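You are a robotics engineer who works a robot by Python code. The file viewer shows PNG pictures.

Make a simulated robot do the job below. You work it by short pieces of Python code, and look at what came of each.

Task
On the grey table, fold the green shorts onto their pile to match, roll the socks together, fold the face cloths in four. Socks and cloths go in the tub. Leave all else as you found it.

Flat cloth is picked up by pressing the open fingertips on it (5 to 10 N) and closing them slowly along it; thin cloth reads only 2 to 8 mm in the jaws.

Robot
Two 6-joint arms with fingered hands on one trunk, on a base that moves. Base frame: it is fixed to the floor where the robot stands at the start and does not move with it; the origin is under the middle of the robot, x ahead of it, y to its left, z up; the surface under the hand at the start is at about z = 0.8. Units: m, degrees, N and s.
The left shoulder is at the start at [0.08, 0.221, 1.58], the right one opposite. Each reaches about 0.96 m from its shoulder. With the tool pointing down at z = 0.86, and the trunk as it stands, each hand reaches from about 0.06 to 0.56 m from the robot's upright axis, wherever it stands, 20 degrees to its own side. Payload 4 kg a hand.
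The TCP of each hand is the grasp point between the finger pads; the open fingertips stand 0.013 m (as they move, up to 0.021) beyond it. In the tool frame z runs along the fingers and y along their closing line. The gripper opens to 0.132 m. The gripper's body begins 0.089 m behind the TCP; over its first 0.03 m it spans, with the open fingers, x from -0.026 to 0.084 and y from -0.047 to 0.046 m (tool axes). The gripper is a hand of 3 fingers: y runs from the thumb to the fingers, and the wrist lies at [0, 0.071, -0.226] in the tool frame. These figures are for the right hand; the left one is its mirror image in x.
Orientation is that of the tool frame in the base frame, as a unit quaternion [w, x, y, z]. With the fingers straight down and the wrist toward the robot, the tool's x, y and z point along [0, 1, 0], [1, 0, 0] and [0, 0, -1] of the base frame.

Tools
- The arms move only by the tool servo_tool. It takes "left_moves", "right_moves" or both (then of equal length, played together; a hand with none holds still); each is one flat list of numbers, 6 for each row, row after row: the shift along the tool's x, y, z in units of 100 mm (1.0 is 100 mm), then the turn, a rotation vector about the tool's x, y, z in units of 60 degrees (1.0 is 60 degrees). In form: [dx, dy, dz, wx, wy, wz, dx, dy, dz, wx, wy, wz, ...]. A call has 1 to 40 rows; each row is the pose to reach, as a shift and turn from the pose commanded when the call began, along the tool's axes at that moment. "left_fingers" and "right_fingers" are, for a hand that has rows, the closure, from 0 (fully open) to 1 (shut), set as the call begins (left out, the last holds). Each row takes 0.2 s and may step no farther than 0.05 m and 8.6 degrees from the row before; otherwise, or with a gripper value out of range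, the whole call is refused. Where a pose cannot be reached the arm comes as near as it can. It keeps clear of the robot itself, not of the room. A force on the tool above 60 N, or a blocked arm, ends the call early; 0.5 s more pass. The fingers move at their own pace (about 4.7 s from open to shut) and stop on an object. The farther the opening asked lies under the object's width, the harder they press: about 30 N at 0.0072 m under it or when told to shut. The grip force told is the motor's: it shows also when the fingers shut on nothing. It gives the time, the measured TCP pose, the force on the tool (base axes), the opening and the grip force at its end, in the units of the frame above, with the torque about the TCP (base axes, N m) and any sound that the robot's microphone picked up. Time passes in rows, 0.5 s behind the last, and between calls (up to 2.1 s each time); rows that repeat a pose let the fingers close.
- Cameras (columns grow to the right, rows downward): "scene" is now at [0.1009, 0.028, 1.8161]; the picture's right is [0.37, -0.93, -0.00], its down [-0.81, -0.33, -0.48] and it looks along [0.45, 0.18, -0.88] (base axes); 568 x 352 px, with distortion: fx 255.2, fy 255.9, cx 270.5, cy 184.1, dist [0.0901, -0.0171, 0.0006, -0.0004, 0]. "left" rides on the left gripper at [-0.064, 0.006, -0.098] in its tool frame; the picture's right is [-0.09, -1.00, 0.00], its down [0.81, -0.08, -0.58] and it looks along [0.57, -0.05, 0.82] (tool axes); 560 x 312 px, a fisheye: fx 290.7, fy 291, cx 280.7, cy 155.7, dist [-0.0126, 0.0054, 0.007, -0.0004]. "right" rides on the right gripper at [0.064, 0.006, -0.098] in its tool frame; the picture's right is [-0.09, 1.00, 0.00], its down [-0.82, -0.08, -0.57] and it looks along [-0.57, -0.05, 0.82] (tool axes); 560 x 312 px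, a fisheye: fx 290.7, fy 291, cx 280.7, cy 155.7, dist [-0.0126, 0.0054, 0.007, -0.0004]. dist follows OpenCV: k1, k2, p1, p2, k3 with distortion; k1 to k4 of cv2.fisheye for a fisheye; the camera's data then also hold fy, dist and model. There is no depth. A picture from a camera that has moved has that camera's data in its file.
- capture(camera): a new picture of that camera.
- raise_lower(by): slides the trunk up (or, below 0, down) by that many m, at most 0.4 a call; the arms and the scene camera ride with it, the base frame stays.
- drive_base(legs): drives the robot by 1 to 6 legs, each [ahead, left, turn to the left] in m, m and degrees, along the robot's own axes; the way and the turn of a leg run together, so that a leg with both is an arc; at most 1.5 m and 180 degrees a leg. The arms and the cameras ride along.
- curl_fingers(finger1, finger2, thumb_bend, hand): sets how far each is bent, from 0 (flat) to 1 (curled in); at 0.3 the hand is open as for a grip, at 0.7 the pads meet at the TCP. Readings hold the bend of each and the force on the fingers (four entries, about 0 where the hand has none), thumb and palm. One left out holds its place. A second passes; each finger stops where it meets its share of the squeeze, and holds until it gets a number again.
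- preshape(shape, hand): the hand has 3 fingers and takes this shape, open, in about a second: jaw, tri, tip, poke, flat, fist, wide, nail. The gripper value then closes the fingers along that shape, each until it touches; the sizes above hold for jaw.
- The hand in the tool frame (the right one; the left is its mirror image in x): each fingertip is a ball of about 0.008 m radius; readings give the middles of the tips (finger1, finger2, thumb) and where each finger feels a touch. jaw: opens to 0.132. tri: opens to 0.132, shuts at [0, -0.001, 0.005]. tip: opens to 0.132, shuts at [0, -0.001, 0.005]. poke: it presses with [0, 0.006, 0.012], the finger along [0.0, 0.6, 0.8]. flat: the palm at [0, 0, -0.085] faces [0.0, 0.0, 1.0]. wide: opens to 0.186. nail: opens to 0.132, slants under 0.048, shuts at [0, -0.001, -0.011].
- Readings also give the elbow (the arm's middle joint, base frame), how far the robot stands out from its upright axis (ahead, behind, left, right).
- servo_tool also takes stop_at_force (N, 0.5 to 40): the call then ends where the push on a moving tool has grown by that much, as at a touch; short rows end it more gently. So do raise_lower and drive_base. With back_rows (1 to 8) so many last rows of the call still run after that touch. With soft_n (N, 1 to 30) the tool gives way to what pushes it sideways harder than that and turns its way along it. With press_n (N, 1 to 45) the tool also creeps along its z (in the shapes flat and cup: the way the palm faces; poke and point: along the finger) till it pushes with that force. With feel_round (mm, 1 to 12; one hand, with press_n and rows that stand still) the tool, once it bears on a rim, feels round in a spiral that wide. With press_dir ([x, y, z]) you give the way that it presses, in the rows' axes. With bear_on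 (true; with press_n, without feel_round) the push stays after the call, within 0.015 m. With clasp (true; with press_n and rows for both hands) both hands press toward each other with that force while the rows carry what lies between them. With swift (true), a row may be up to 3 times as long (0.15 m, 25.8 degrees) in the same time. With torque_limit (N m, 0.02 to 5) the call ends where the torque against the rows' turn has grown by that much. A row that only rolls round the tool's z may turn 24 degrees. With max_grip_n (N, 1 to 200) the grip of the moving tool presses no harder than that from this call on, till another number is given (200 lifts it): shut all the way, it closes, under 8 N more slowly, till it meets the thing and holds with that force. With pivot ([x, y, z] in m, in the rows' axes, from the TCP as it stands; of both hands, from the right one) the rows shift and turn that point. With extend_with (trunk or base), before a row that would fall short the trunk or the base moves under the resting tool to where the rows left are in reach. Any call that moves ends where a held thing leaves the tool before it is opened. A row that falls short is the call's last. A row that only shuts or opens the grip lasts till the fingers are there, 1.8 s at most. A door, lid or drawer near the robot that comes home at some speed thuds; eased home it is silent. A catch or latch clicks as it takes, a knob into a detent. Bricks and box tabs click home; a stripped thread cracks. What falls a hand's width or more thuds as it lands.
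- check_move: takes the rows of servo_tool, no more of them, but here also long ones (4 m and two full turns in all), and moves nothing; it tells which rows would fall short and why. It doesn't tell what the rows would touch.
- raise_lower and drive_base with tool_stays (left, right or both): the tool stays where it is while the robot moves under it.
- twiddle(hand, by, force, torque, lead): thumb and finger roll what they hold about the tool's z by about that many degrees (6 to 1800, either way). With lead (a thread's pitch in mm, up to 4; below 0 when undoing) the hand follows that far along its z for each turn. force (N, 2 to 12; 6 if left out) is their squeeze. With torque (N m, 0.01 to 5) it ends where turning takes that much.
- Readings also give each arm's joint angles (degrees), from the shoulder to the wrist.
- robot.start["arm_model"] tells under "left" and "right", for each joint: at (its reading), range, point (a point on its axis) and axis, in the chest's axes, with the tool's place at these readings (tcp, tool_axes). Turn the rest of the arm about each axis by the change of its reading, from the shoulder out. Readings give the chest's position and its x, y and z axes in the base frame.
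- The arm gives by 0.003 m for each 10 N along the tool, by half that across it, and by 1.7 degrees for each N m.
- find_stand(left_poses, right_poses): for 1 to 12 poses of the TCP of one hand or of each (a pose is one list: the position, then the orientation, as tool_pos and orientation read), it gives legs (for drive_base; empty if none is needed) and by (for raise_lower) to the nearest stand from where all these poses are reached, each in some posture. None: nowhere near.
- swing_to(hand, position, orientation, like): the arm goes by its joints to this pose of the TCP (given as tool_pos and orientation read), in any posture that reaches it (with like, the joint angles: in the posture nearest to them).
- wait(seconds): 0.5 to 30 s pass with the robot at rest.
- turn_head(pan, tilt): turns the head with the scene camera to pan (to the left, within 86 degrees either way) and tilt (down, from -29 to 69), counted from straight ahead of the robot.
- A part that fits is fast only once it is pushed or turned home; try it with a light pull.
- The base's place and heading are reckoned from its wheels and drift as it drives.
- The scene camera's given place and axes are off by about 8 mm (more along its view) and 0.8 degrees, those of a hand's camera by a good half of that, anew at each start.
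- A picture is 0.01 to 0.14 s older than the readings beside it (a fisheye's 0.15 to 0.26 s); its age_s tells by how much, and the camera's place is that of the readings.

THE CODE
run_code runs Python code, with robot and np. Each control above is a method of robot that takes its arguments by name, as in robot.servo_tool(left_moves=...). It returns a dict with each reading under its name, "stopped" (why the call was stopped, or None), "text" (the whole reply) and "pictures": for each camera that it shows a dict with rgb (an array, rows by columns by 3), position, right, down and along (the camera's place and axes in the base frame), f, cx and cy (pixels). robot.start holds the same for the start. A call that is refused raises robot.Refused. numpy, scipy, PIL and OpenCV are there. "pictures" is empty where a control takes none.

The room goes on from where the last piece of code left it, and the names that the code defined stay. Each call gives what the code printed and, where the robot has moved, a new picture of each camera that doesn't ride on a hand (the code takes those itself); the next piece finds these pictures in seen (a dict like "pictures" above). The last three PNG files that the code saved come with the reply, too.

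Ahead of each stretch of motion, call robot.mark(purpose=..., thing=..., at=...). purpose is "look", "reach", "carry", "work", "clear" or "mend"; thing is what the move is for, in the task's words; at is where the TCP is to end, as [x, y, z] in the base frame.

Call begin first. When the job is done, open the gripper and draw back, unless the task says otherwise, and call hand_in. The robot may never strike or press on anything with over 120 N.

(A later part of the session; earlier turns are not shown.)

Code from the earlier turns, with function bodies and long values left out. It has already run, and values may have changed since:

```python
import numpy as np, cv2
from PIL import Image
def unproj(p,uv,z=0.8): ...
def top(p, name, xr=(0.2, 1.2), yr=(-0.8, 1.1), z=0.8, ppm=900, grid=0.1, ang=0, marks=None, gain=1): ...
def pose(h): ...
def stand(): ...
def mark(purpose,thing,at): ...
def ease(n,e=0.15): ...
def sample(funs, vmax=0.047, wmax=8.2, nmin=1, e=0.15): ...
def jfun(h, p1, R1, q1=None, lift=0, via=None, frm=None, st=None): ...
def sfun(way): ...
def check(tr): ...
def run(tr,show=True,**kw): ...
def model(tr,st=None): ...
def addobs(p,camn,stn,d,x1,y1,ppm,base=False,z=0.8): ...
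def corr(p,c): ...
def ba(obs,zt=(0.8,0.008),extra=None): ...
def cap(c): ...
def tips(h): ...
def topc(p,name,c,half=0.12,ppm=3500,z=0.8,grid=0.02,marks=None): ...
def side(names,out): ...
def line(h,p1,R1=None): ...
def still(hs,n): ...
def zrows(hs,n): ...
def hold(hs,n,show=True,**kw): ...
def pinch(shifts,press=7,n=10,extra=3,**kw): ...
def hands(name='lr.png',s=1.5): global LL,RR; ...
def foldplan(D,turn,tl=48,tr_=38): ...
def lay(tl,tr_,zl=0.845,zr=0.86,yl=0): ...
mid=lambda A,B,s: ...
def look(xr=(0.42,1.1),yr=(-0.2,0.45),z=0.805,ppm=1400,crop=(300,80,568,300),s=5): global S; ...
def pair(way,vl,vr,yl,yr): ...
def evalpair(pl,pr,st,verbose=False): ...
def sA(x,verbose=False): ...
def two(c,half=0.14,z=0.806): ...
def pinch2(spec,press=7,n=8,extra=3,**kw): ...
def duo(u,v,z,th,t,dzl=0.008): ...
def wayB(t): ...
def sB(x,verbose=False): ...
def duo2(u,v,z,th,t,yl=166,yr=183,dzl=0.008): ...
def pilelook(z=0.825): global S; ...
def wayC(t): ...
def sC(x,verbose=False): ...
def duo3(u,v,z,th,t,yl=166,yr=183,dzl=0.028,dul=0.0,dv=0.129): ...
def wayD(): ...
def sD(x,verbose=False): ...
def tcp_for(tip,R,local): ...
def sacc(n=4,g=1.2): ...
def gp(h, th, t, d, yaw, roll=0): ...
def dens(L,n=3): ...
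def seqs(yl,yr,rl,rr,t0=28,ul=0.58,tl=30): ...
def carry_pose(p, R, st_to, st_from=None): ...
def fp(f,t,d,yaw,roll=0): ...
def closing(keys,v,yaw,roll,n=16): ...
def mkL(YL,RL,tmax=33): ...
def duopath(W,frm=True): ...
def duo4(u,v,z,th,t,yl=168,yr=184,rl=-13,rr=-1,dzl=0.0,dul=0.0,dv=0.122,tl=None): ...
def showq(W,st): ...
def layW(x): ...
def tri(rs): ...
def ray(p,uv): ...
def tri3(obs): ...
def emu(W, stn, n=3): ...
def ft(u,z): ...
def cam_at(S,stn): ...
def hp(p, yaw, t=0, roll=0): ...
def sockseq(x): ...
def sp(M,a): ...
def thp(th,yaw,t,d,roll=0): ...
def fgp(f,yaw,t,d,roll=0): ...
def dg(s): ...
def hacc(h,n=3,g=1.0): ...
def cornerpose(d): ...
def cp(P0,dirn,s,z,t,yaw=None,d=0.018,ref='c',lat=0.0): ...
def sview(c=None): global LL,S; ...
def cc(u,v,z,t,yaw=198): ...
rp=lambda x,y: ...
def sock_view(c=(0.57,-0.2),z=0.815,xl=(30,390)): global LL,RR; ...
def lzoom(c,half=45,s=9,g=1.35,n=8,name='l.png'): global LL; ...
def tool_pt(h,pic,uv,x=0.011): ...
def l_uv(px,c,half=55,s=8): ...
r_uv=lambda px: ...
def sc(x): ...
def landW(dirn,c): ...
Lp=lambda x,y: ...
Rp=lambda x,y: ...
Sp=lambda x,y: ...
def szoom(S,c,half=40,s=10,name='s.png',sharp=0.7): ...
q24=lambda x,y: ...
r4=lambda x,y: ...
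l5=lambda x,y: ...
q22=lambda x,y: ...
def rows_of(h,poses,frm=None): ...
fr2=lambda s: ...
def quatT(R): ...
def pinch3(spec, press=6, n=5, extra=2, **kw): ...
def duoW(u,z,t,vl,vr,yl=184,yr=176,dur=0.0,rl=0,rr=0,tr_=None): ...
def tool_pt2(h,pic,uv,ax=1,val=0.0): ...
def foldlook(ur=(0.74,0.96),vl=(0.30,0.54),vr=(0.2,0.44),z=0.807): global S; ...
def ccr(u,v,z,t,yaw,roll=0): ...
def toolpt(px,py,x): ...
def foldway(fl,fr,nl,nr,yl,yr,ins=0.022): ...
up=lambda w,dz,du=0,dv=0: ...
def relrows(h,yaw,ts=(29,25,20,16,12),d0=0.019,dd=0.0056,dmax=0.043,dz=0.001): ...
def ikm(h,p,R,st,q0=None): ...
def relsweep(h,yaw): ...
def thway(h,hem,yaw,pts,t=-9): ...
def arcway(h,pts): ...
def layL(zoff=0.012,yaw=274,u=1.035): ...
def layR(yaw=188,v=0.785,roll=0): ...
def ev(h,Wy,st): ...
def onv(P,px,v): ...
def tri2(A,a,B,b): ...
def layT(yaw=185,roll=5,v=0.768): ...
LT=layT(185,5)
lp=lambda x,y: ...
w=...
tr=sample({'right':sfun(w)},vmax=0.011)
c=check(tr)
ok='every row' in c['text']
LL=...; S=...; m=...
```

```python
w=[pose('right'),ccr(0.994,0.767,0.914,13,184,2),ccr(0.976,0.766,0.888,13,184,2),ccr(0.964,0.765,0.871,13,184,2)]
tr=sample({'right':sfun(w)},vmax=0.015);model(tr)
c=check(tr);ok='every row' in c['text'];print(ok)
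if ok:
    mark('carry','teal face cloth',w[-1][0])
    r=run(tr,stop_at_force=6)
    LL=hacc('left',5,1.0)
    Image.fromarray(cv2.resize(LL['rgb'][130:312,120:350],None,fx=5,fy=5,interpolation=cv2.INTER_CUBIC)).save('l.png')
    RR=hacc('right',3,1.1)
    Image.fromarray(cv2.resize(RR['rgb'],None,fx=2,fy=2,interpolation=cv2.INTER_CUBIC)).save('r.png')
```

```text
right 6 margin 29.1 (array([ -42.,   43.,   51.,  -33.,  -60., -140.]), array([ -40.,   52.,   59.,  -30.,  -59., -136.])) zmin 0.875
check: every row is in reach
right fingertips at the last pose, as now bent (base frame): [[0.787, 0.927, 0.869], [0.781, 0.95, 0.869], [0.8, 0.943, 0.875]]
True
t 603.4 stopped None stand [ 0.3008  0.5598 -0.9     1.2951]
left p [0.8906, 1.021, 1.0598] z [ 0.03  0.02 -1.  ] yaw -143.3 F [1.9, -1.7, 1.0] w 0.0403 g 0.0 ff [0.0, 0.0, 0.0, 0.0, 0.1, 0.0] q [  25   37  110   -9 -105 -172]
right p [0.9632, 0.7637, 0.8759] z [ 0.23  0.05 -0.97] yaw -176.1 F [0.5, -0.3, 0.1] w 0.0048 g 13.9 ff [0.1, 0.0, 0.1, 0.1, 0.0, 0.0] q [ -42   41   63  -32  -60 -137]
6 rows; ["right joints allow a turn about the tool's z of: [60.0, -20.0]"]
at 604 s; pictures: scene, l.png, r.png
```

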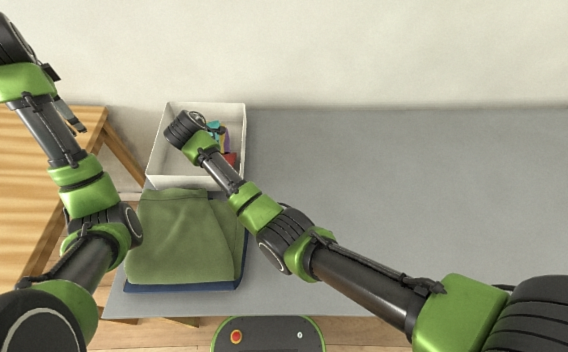

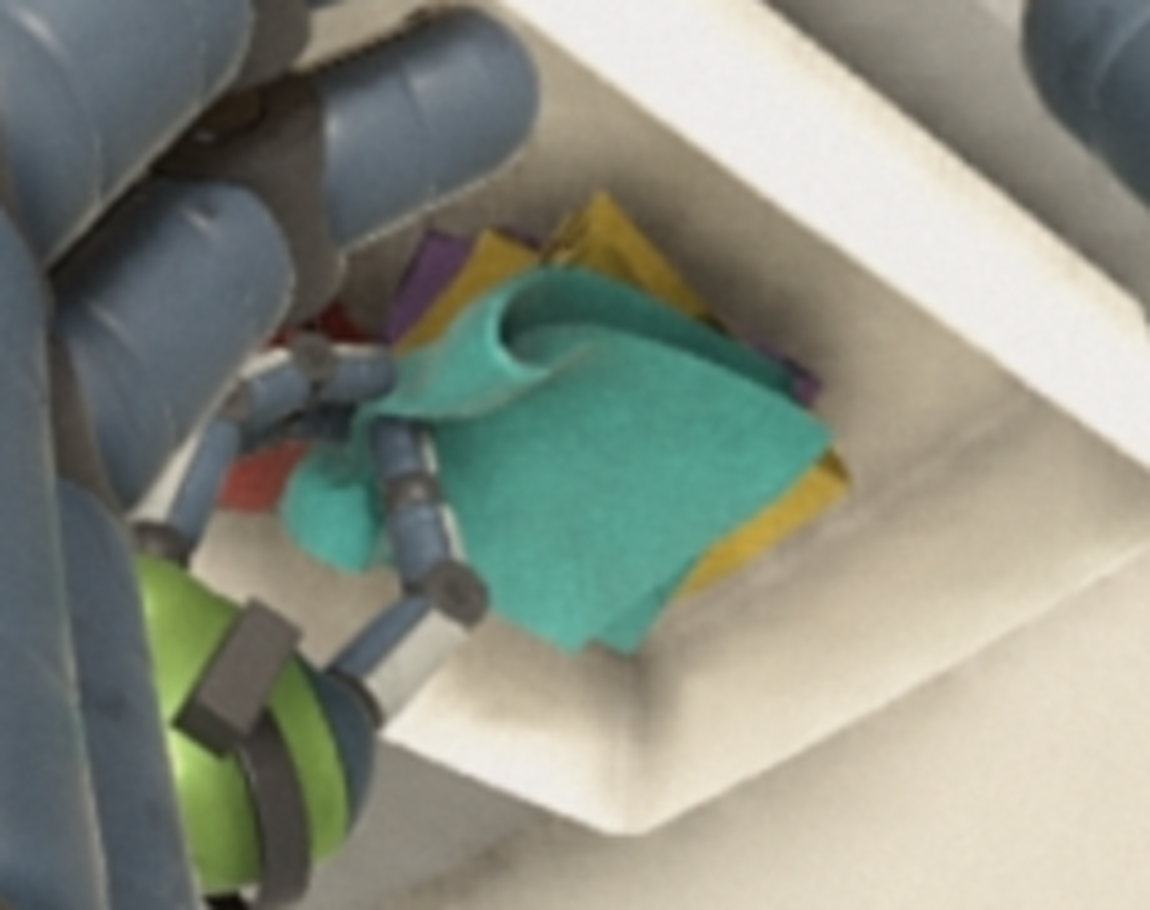

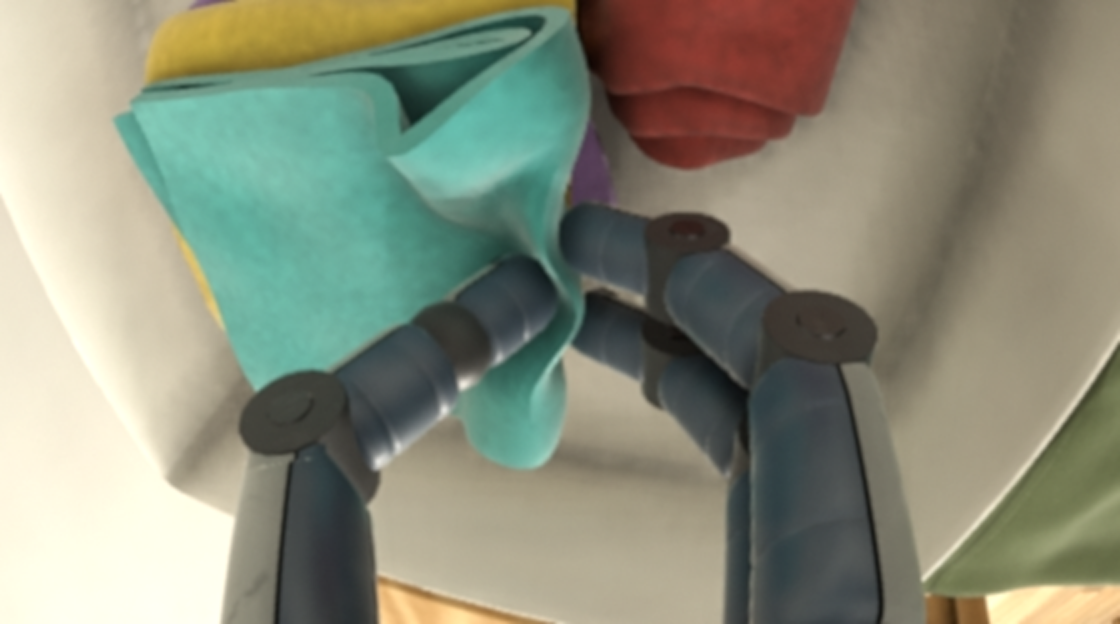

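```python
p0,R0=pose('right')
rel=[(p0+np.array([du_,0,dz]),R0) for du_,dz in ((0,0),(-0.0005,0.001),(-0.002,0.004),(-0.004,0.010),(-0.007,0.022),(-0.010,0.042))]
wr=[rel[-1],hp((0.945,0.755,0.96),184,13,2),hp((0.91,0.66,1.02),181,12,1),hp((0.85,0.52,1.05),175,11,0),hp((0.80,0.40,1.06),170,10,0)]
t2=sample({'right':sfun(wr)},vmax=0.04)
tr={'right':rel+t2['right']};tr['left']=[pose('left')]*len(tr['right'])
model({'right':tr['right']});c=check(tr);ok='every row' in c['text'];print(ok)
if ok:
    mark('clear','teal face cloth',wr[-1][0])
    r=run(tr,right_fingers=0.0,left_fingers=0.0)
    S=sacc(10,1.15)
    m=szoom(S,(1.0,0.76,0.85),half=45,s=10,name='s.png')
    LL=hacc('left',5,1.0)
    Image.fromarray(cv2.resize(LL['rgb'][120:312,120:370],None,fx=4.5,fy=4.5,interpolation=cv2.INTER_CUBIC)).save('l.png')
    top(S,'t.png',xr=(0.44,1.20),yr=(0.52,1.0),z=0.865,ppm=1500,grid=0.05)
```

```text
right 18 margin 0.8 (array([ -43.,   22.,   59.,  -33., -111., -171.]), array([ -15.,   43.,  138.,  -20.,  -59., -136.])) zmin 0.876
check: every row is in reach
left fingertips at the last pose, as now bent (base frame): [[0.642, 1.165, 1.054], [0.66, 1.149, 1.054], [0.689, 1.199, 1.057]]
right fingertips at the last pose, as now bent (base frame): [[0.698, 0.54, 1.056], [0.697, 0.564, 1.055], [0.714, 0.552, 1.061]]
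True
t 608.5 stopped None stand [ 0.3008  0.5598 -0.9     1.2951]
left p [0.8907, 1.0208, 1.0598] z [ 0.03  0.02 -1.  ] yaw -143.3 F [1.9, -1.7, 1.1] w 0.1312 g 0.0 ff [0.0, 0.1, 0.1, 0.0, 0.0, 0.1] q [  25   37  109   -9 -105 -172]
right p [0.8007, 0.4005, 1.0621] z [ 0.17 -0.03 -0.99] yaw 170.3 F [0.3, -0.1, -0.1] w 0.131 g 0.0 ff [0.0, 0.0, 0.0, 0.1, 0.0, 0.1] q [ -15   22  139  -20 -112 -172]
18 rows; ["left joints allow a turn about the tool's z of: [0.0, -50.0]", "right joints allow a turn about the tool's z of: [20.0, 0.0]"]
at 609 s; pictures: scene, s.png, l.png, t.png
```

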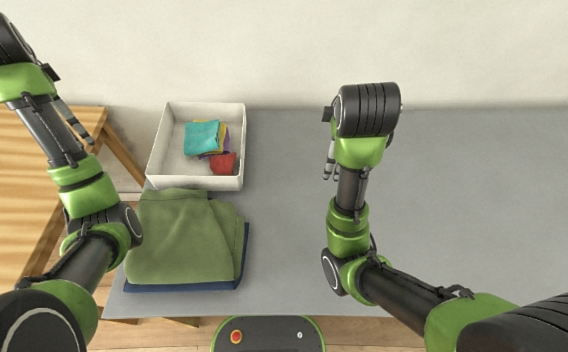

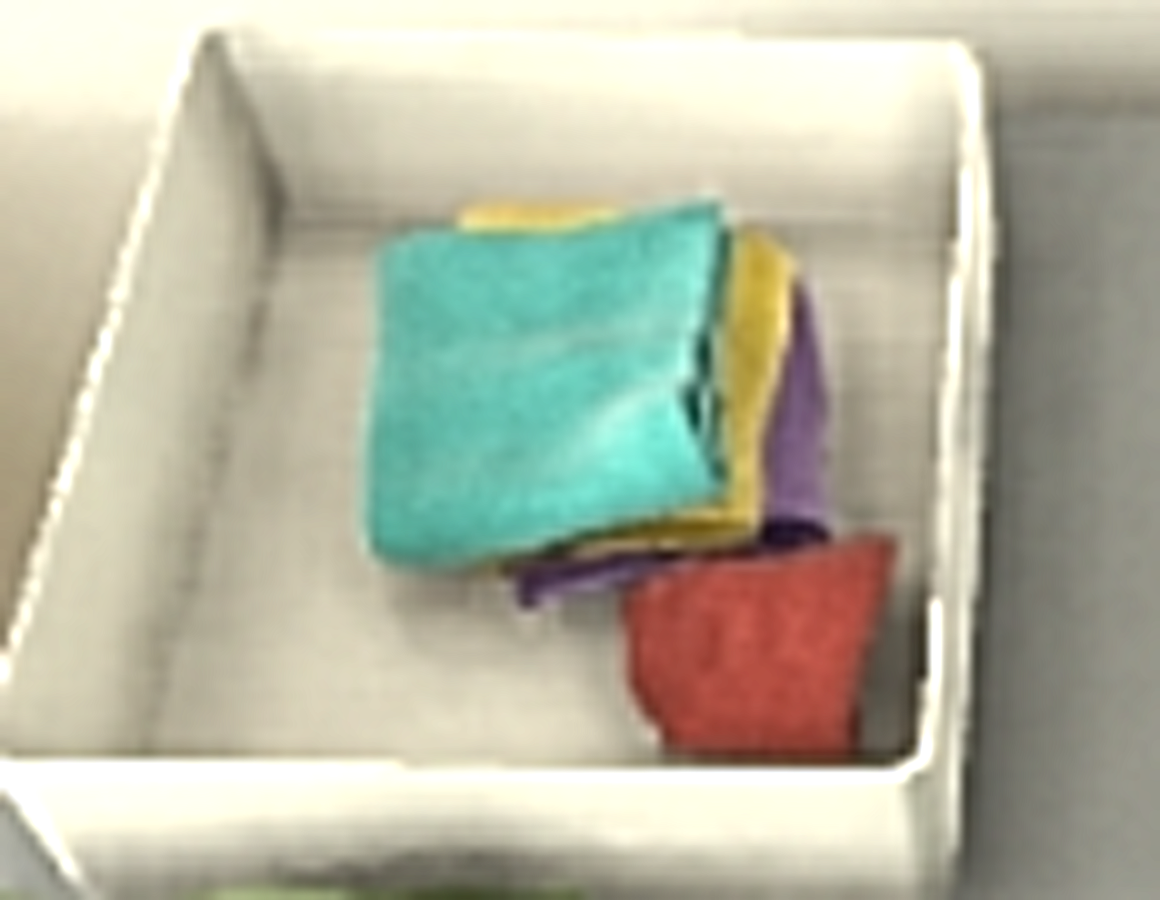

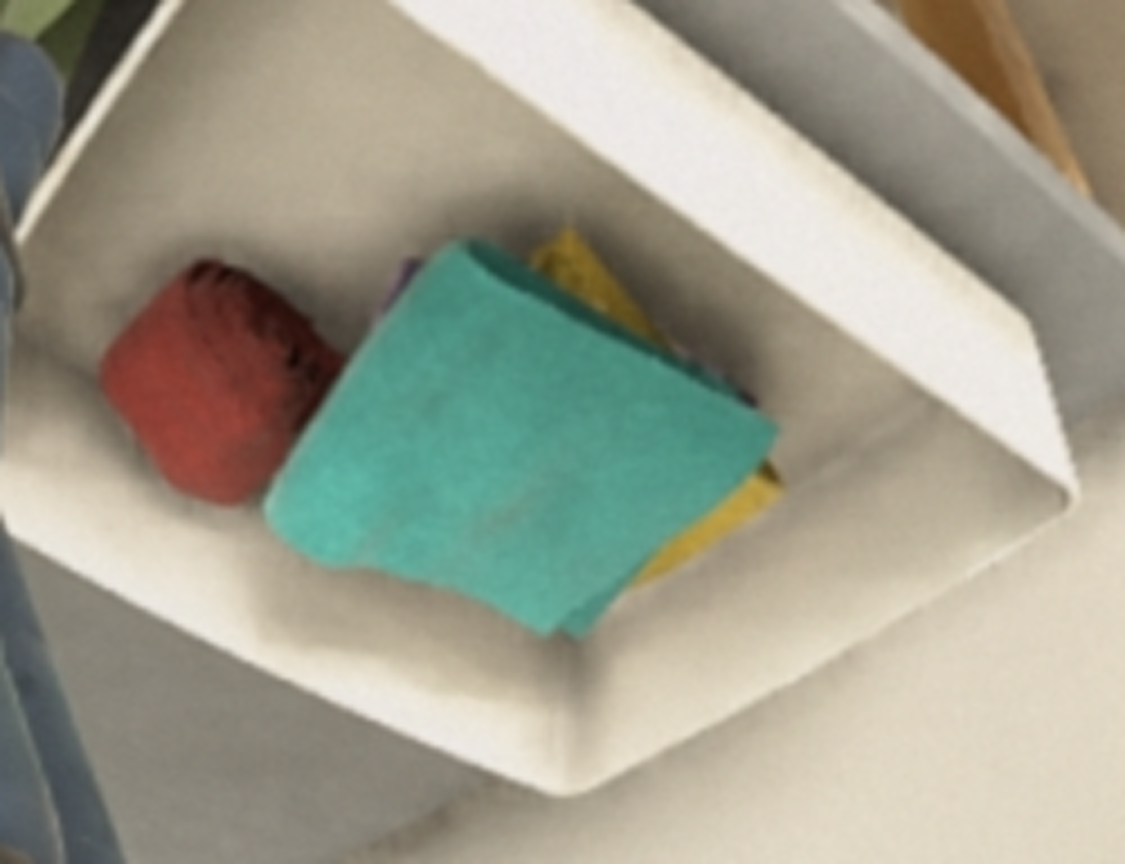

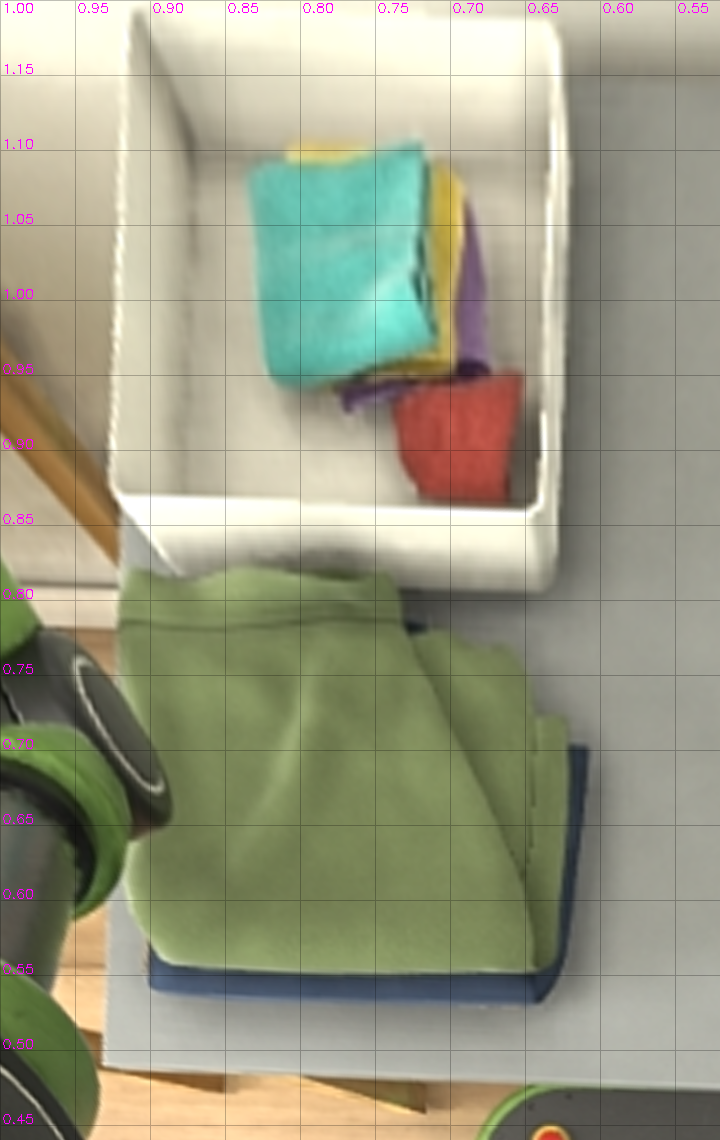

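```python
lp=lambda x,y:[[120+(x+0.5)/4.5-0.5,120+(y+0.5)/4.5-0.5]]
for nm,a,b in (('far-left',(383,245),(778,428)),('far-right',(718,203),(580,638)),('near-right',(720,492),(266,512)),('near-left',(375,555),(462,240)),('hump',(688,390),(335,567))):
    print(nm,tri2(S,m(*a),LL,lp(*b)))
print('rim far-left',tri2(S,m(212,33),LL,lp(1075,495)),'rim far-right',tri2(S,m(965,45),LL,lp(567,795)))
hands(s=1.6)
szoom(S,(0.67,0.78,0.86),half=65,s=7,name='s.png')
```

```text
far-left (array([1.092, 0.838, 0.854]), 0.0057)
far-right (array([1.098, 0.718, 0.872]), 0.0013)
near-right (array([0.966, 0.708, 0.875]), 0.0042)
near-left (array([0.966, 0.828, 0.841]), 0.0015)
hump (array([0.993, 0.718, 0.892]), 0.001)
rim far-left (array([1.169, 0.899, 0.884]), 0.0014) rim far-right (array([1.157, 0.63 , 0.889]), 0.0)
at 609 s; pictures: lr.png, s.png
```

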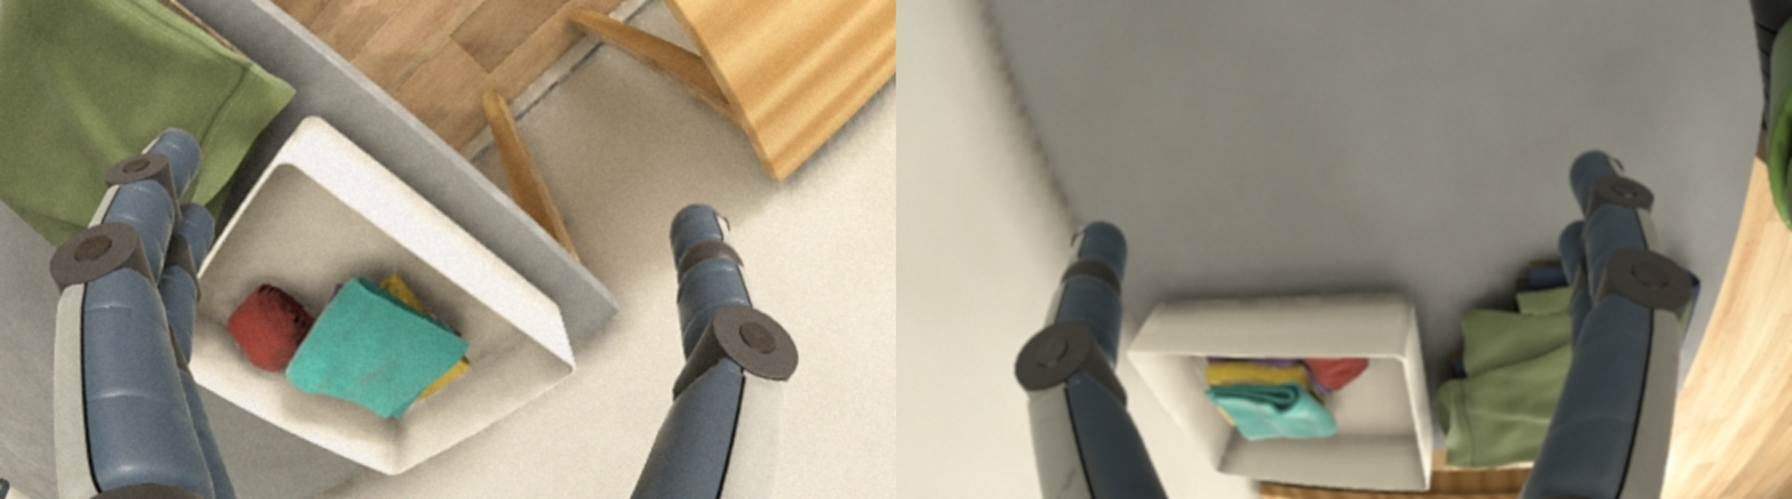

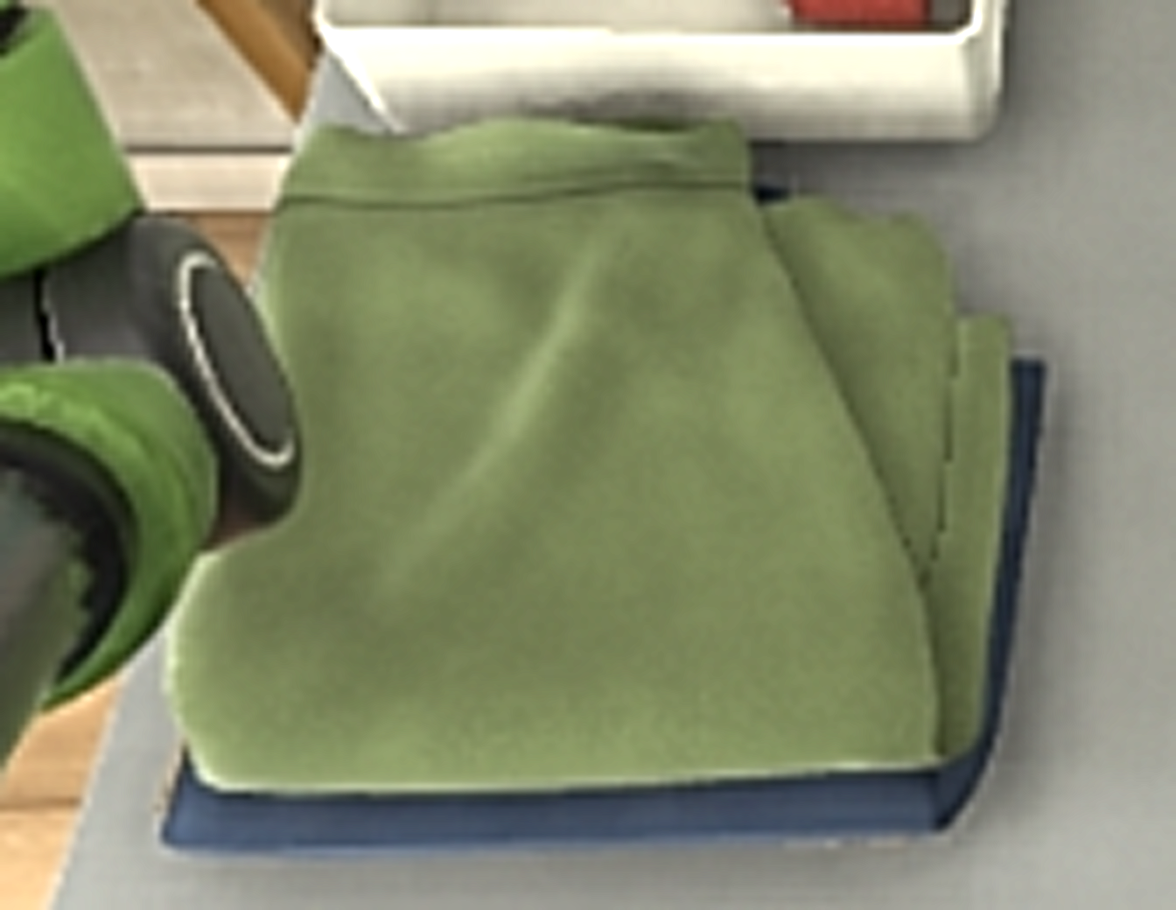

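Request:
hand_in()

```text
Handed in.
```

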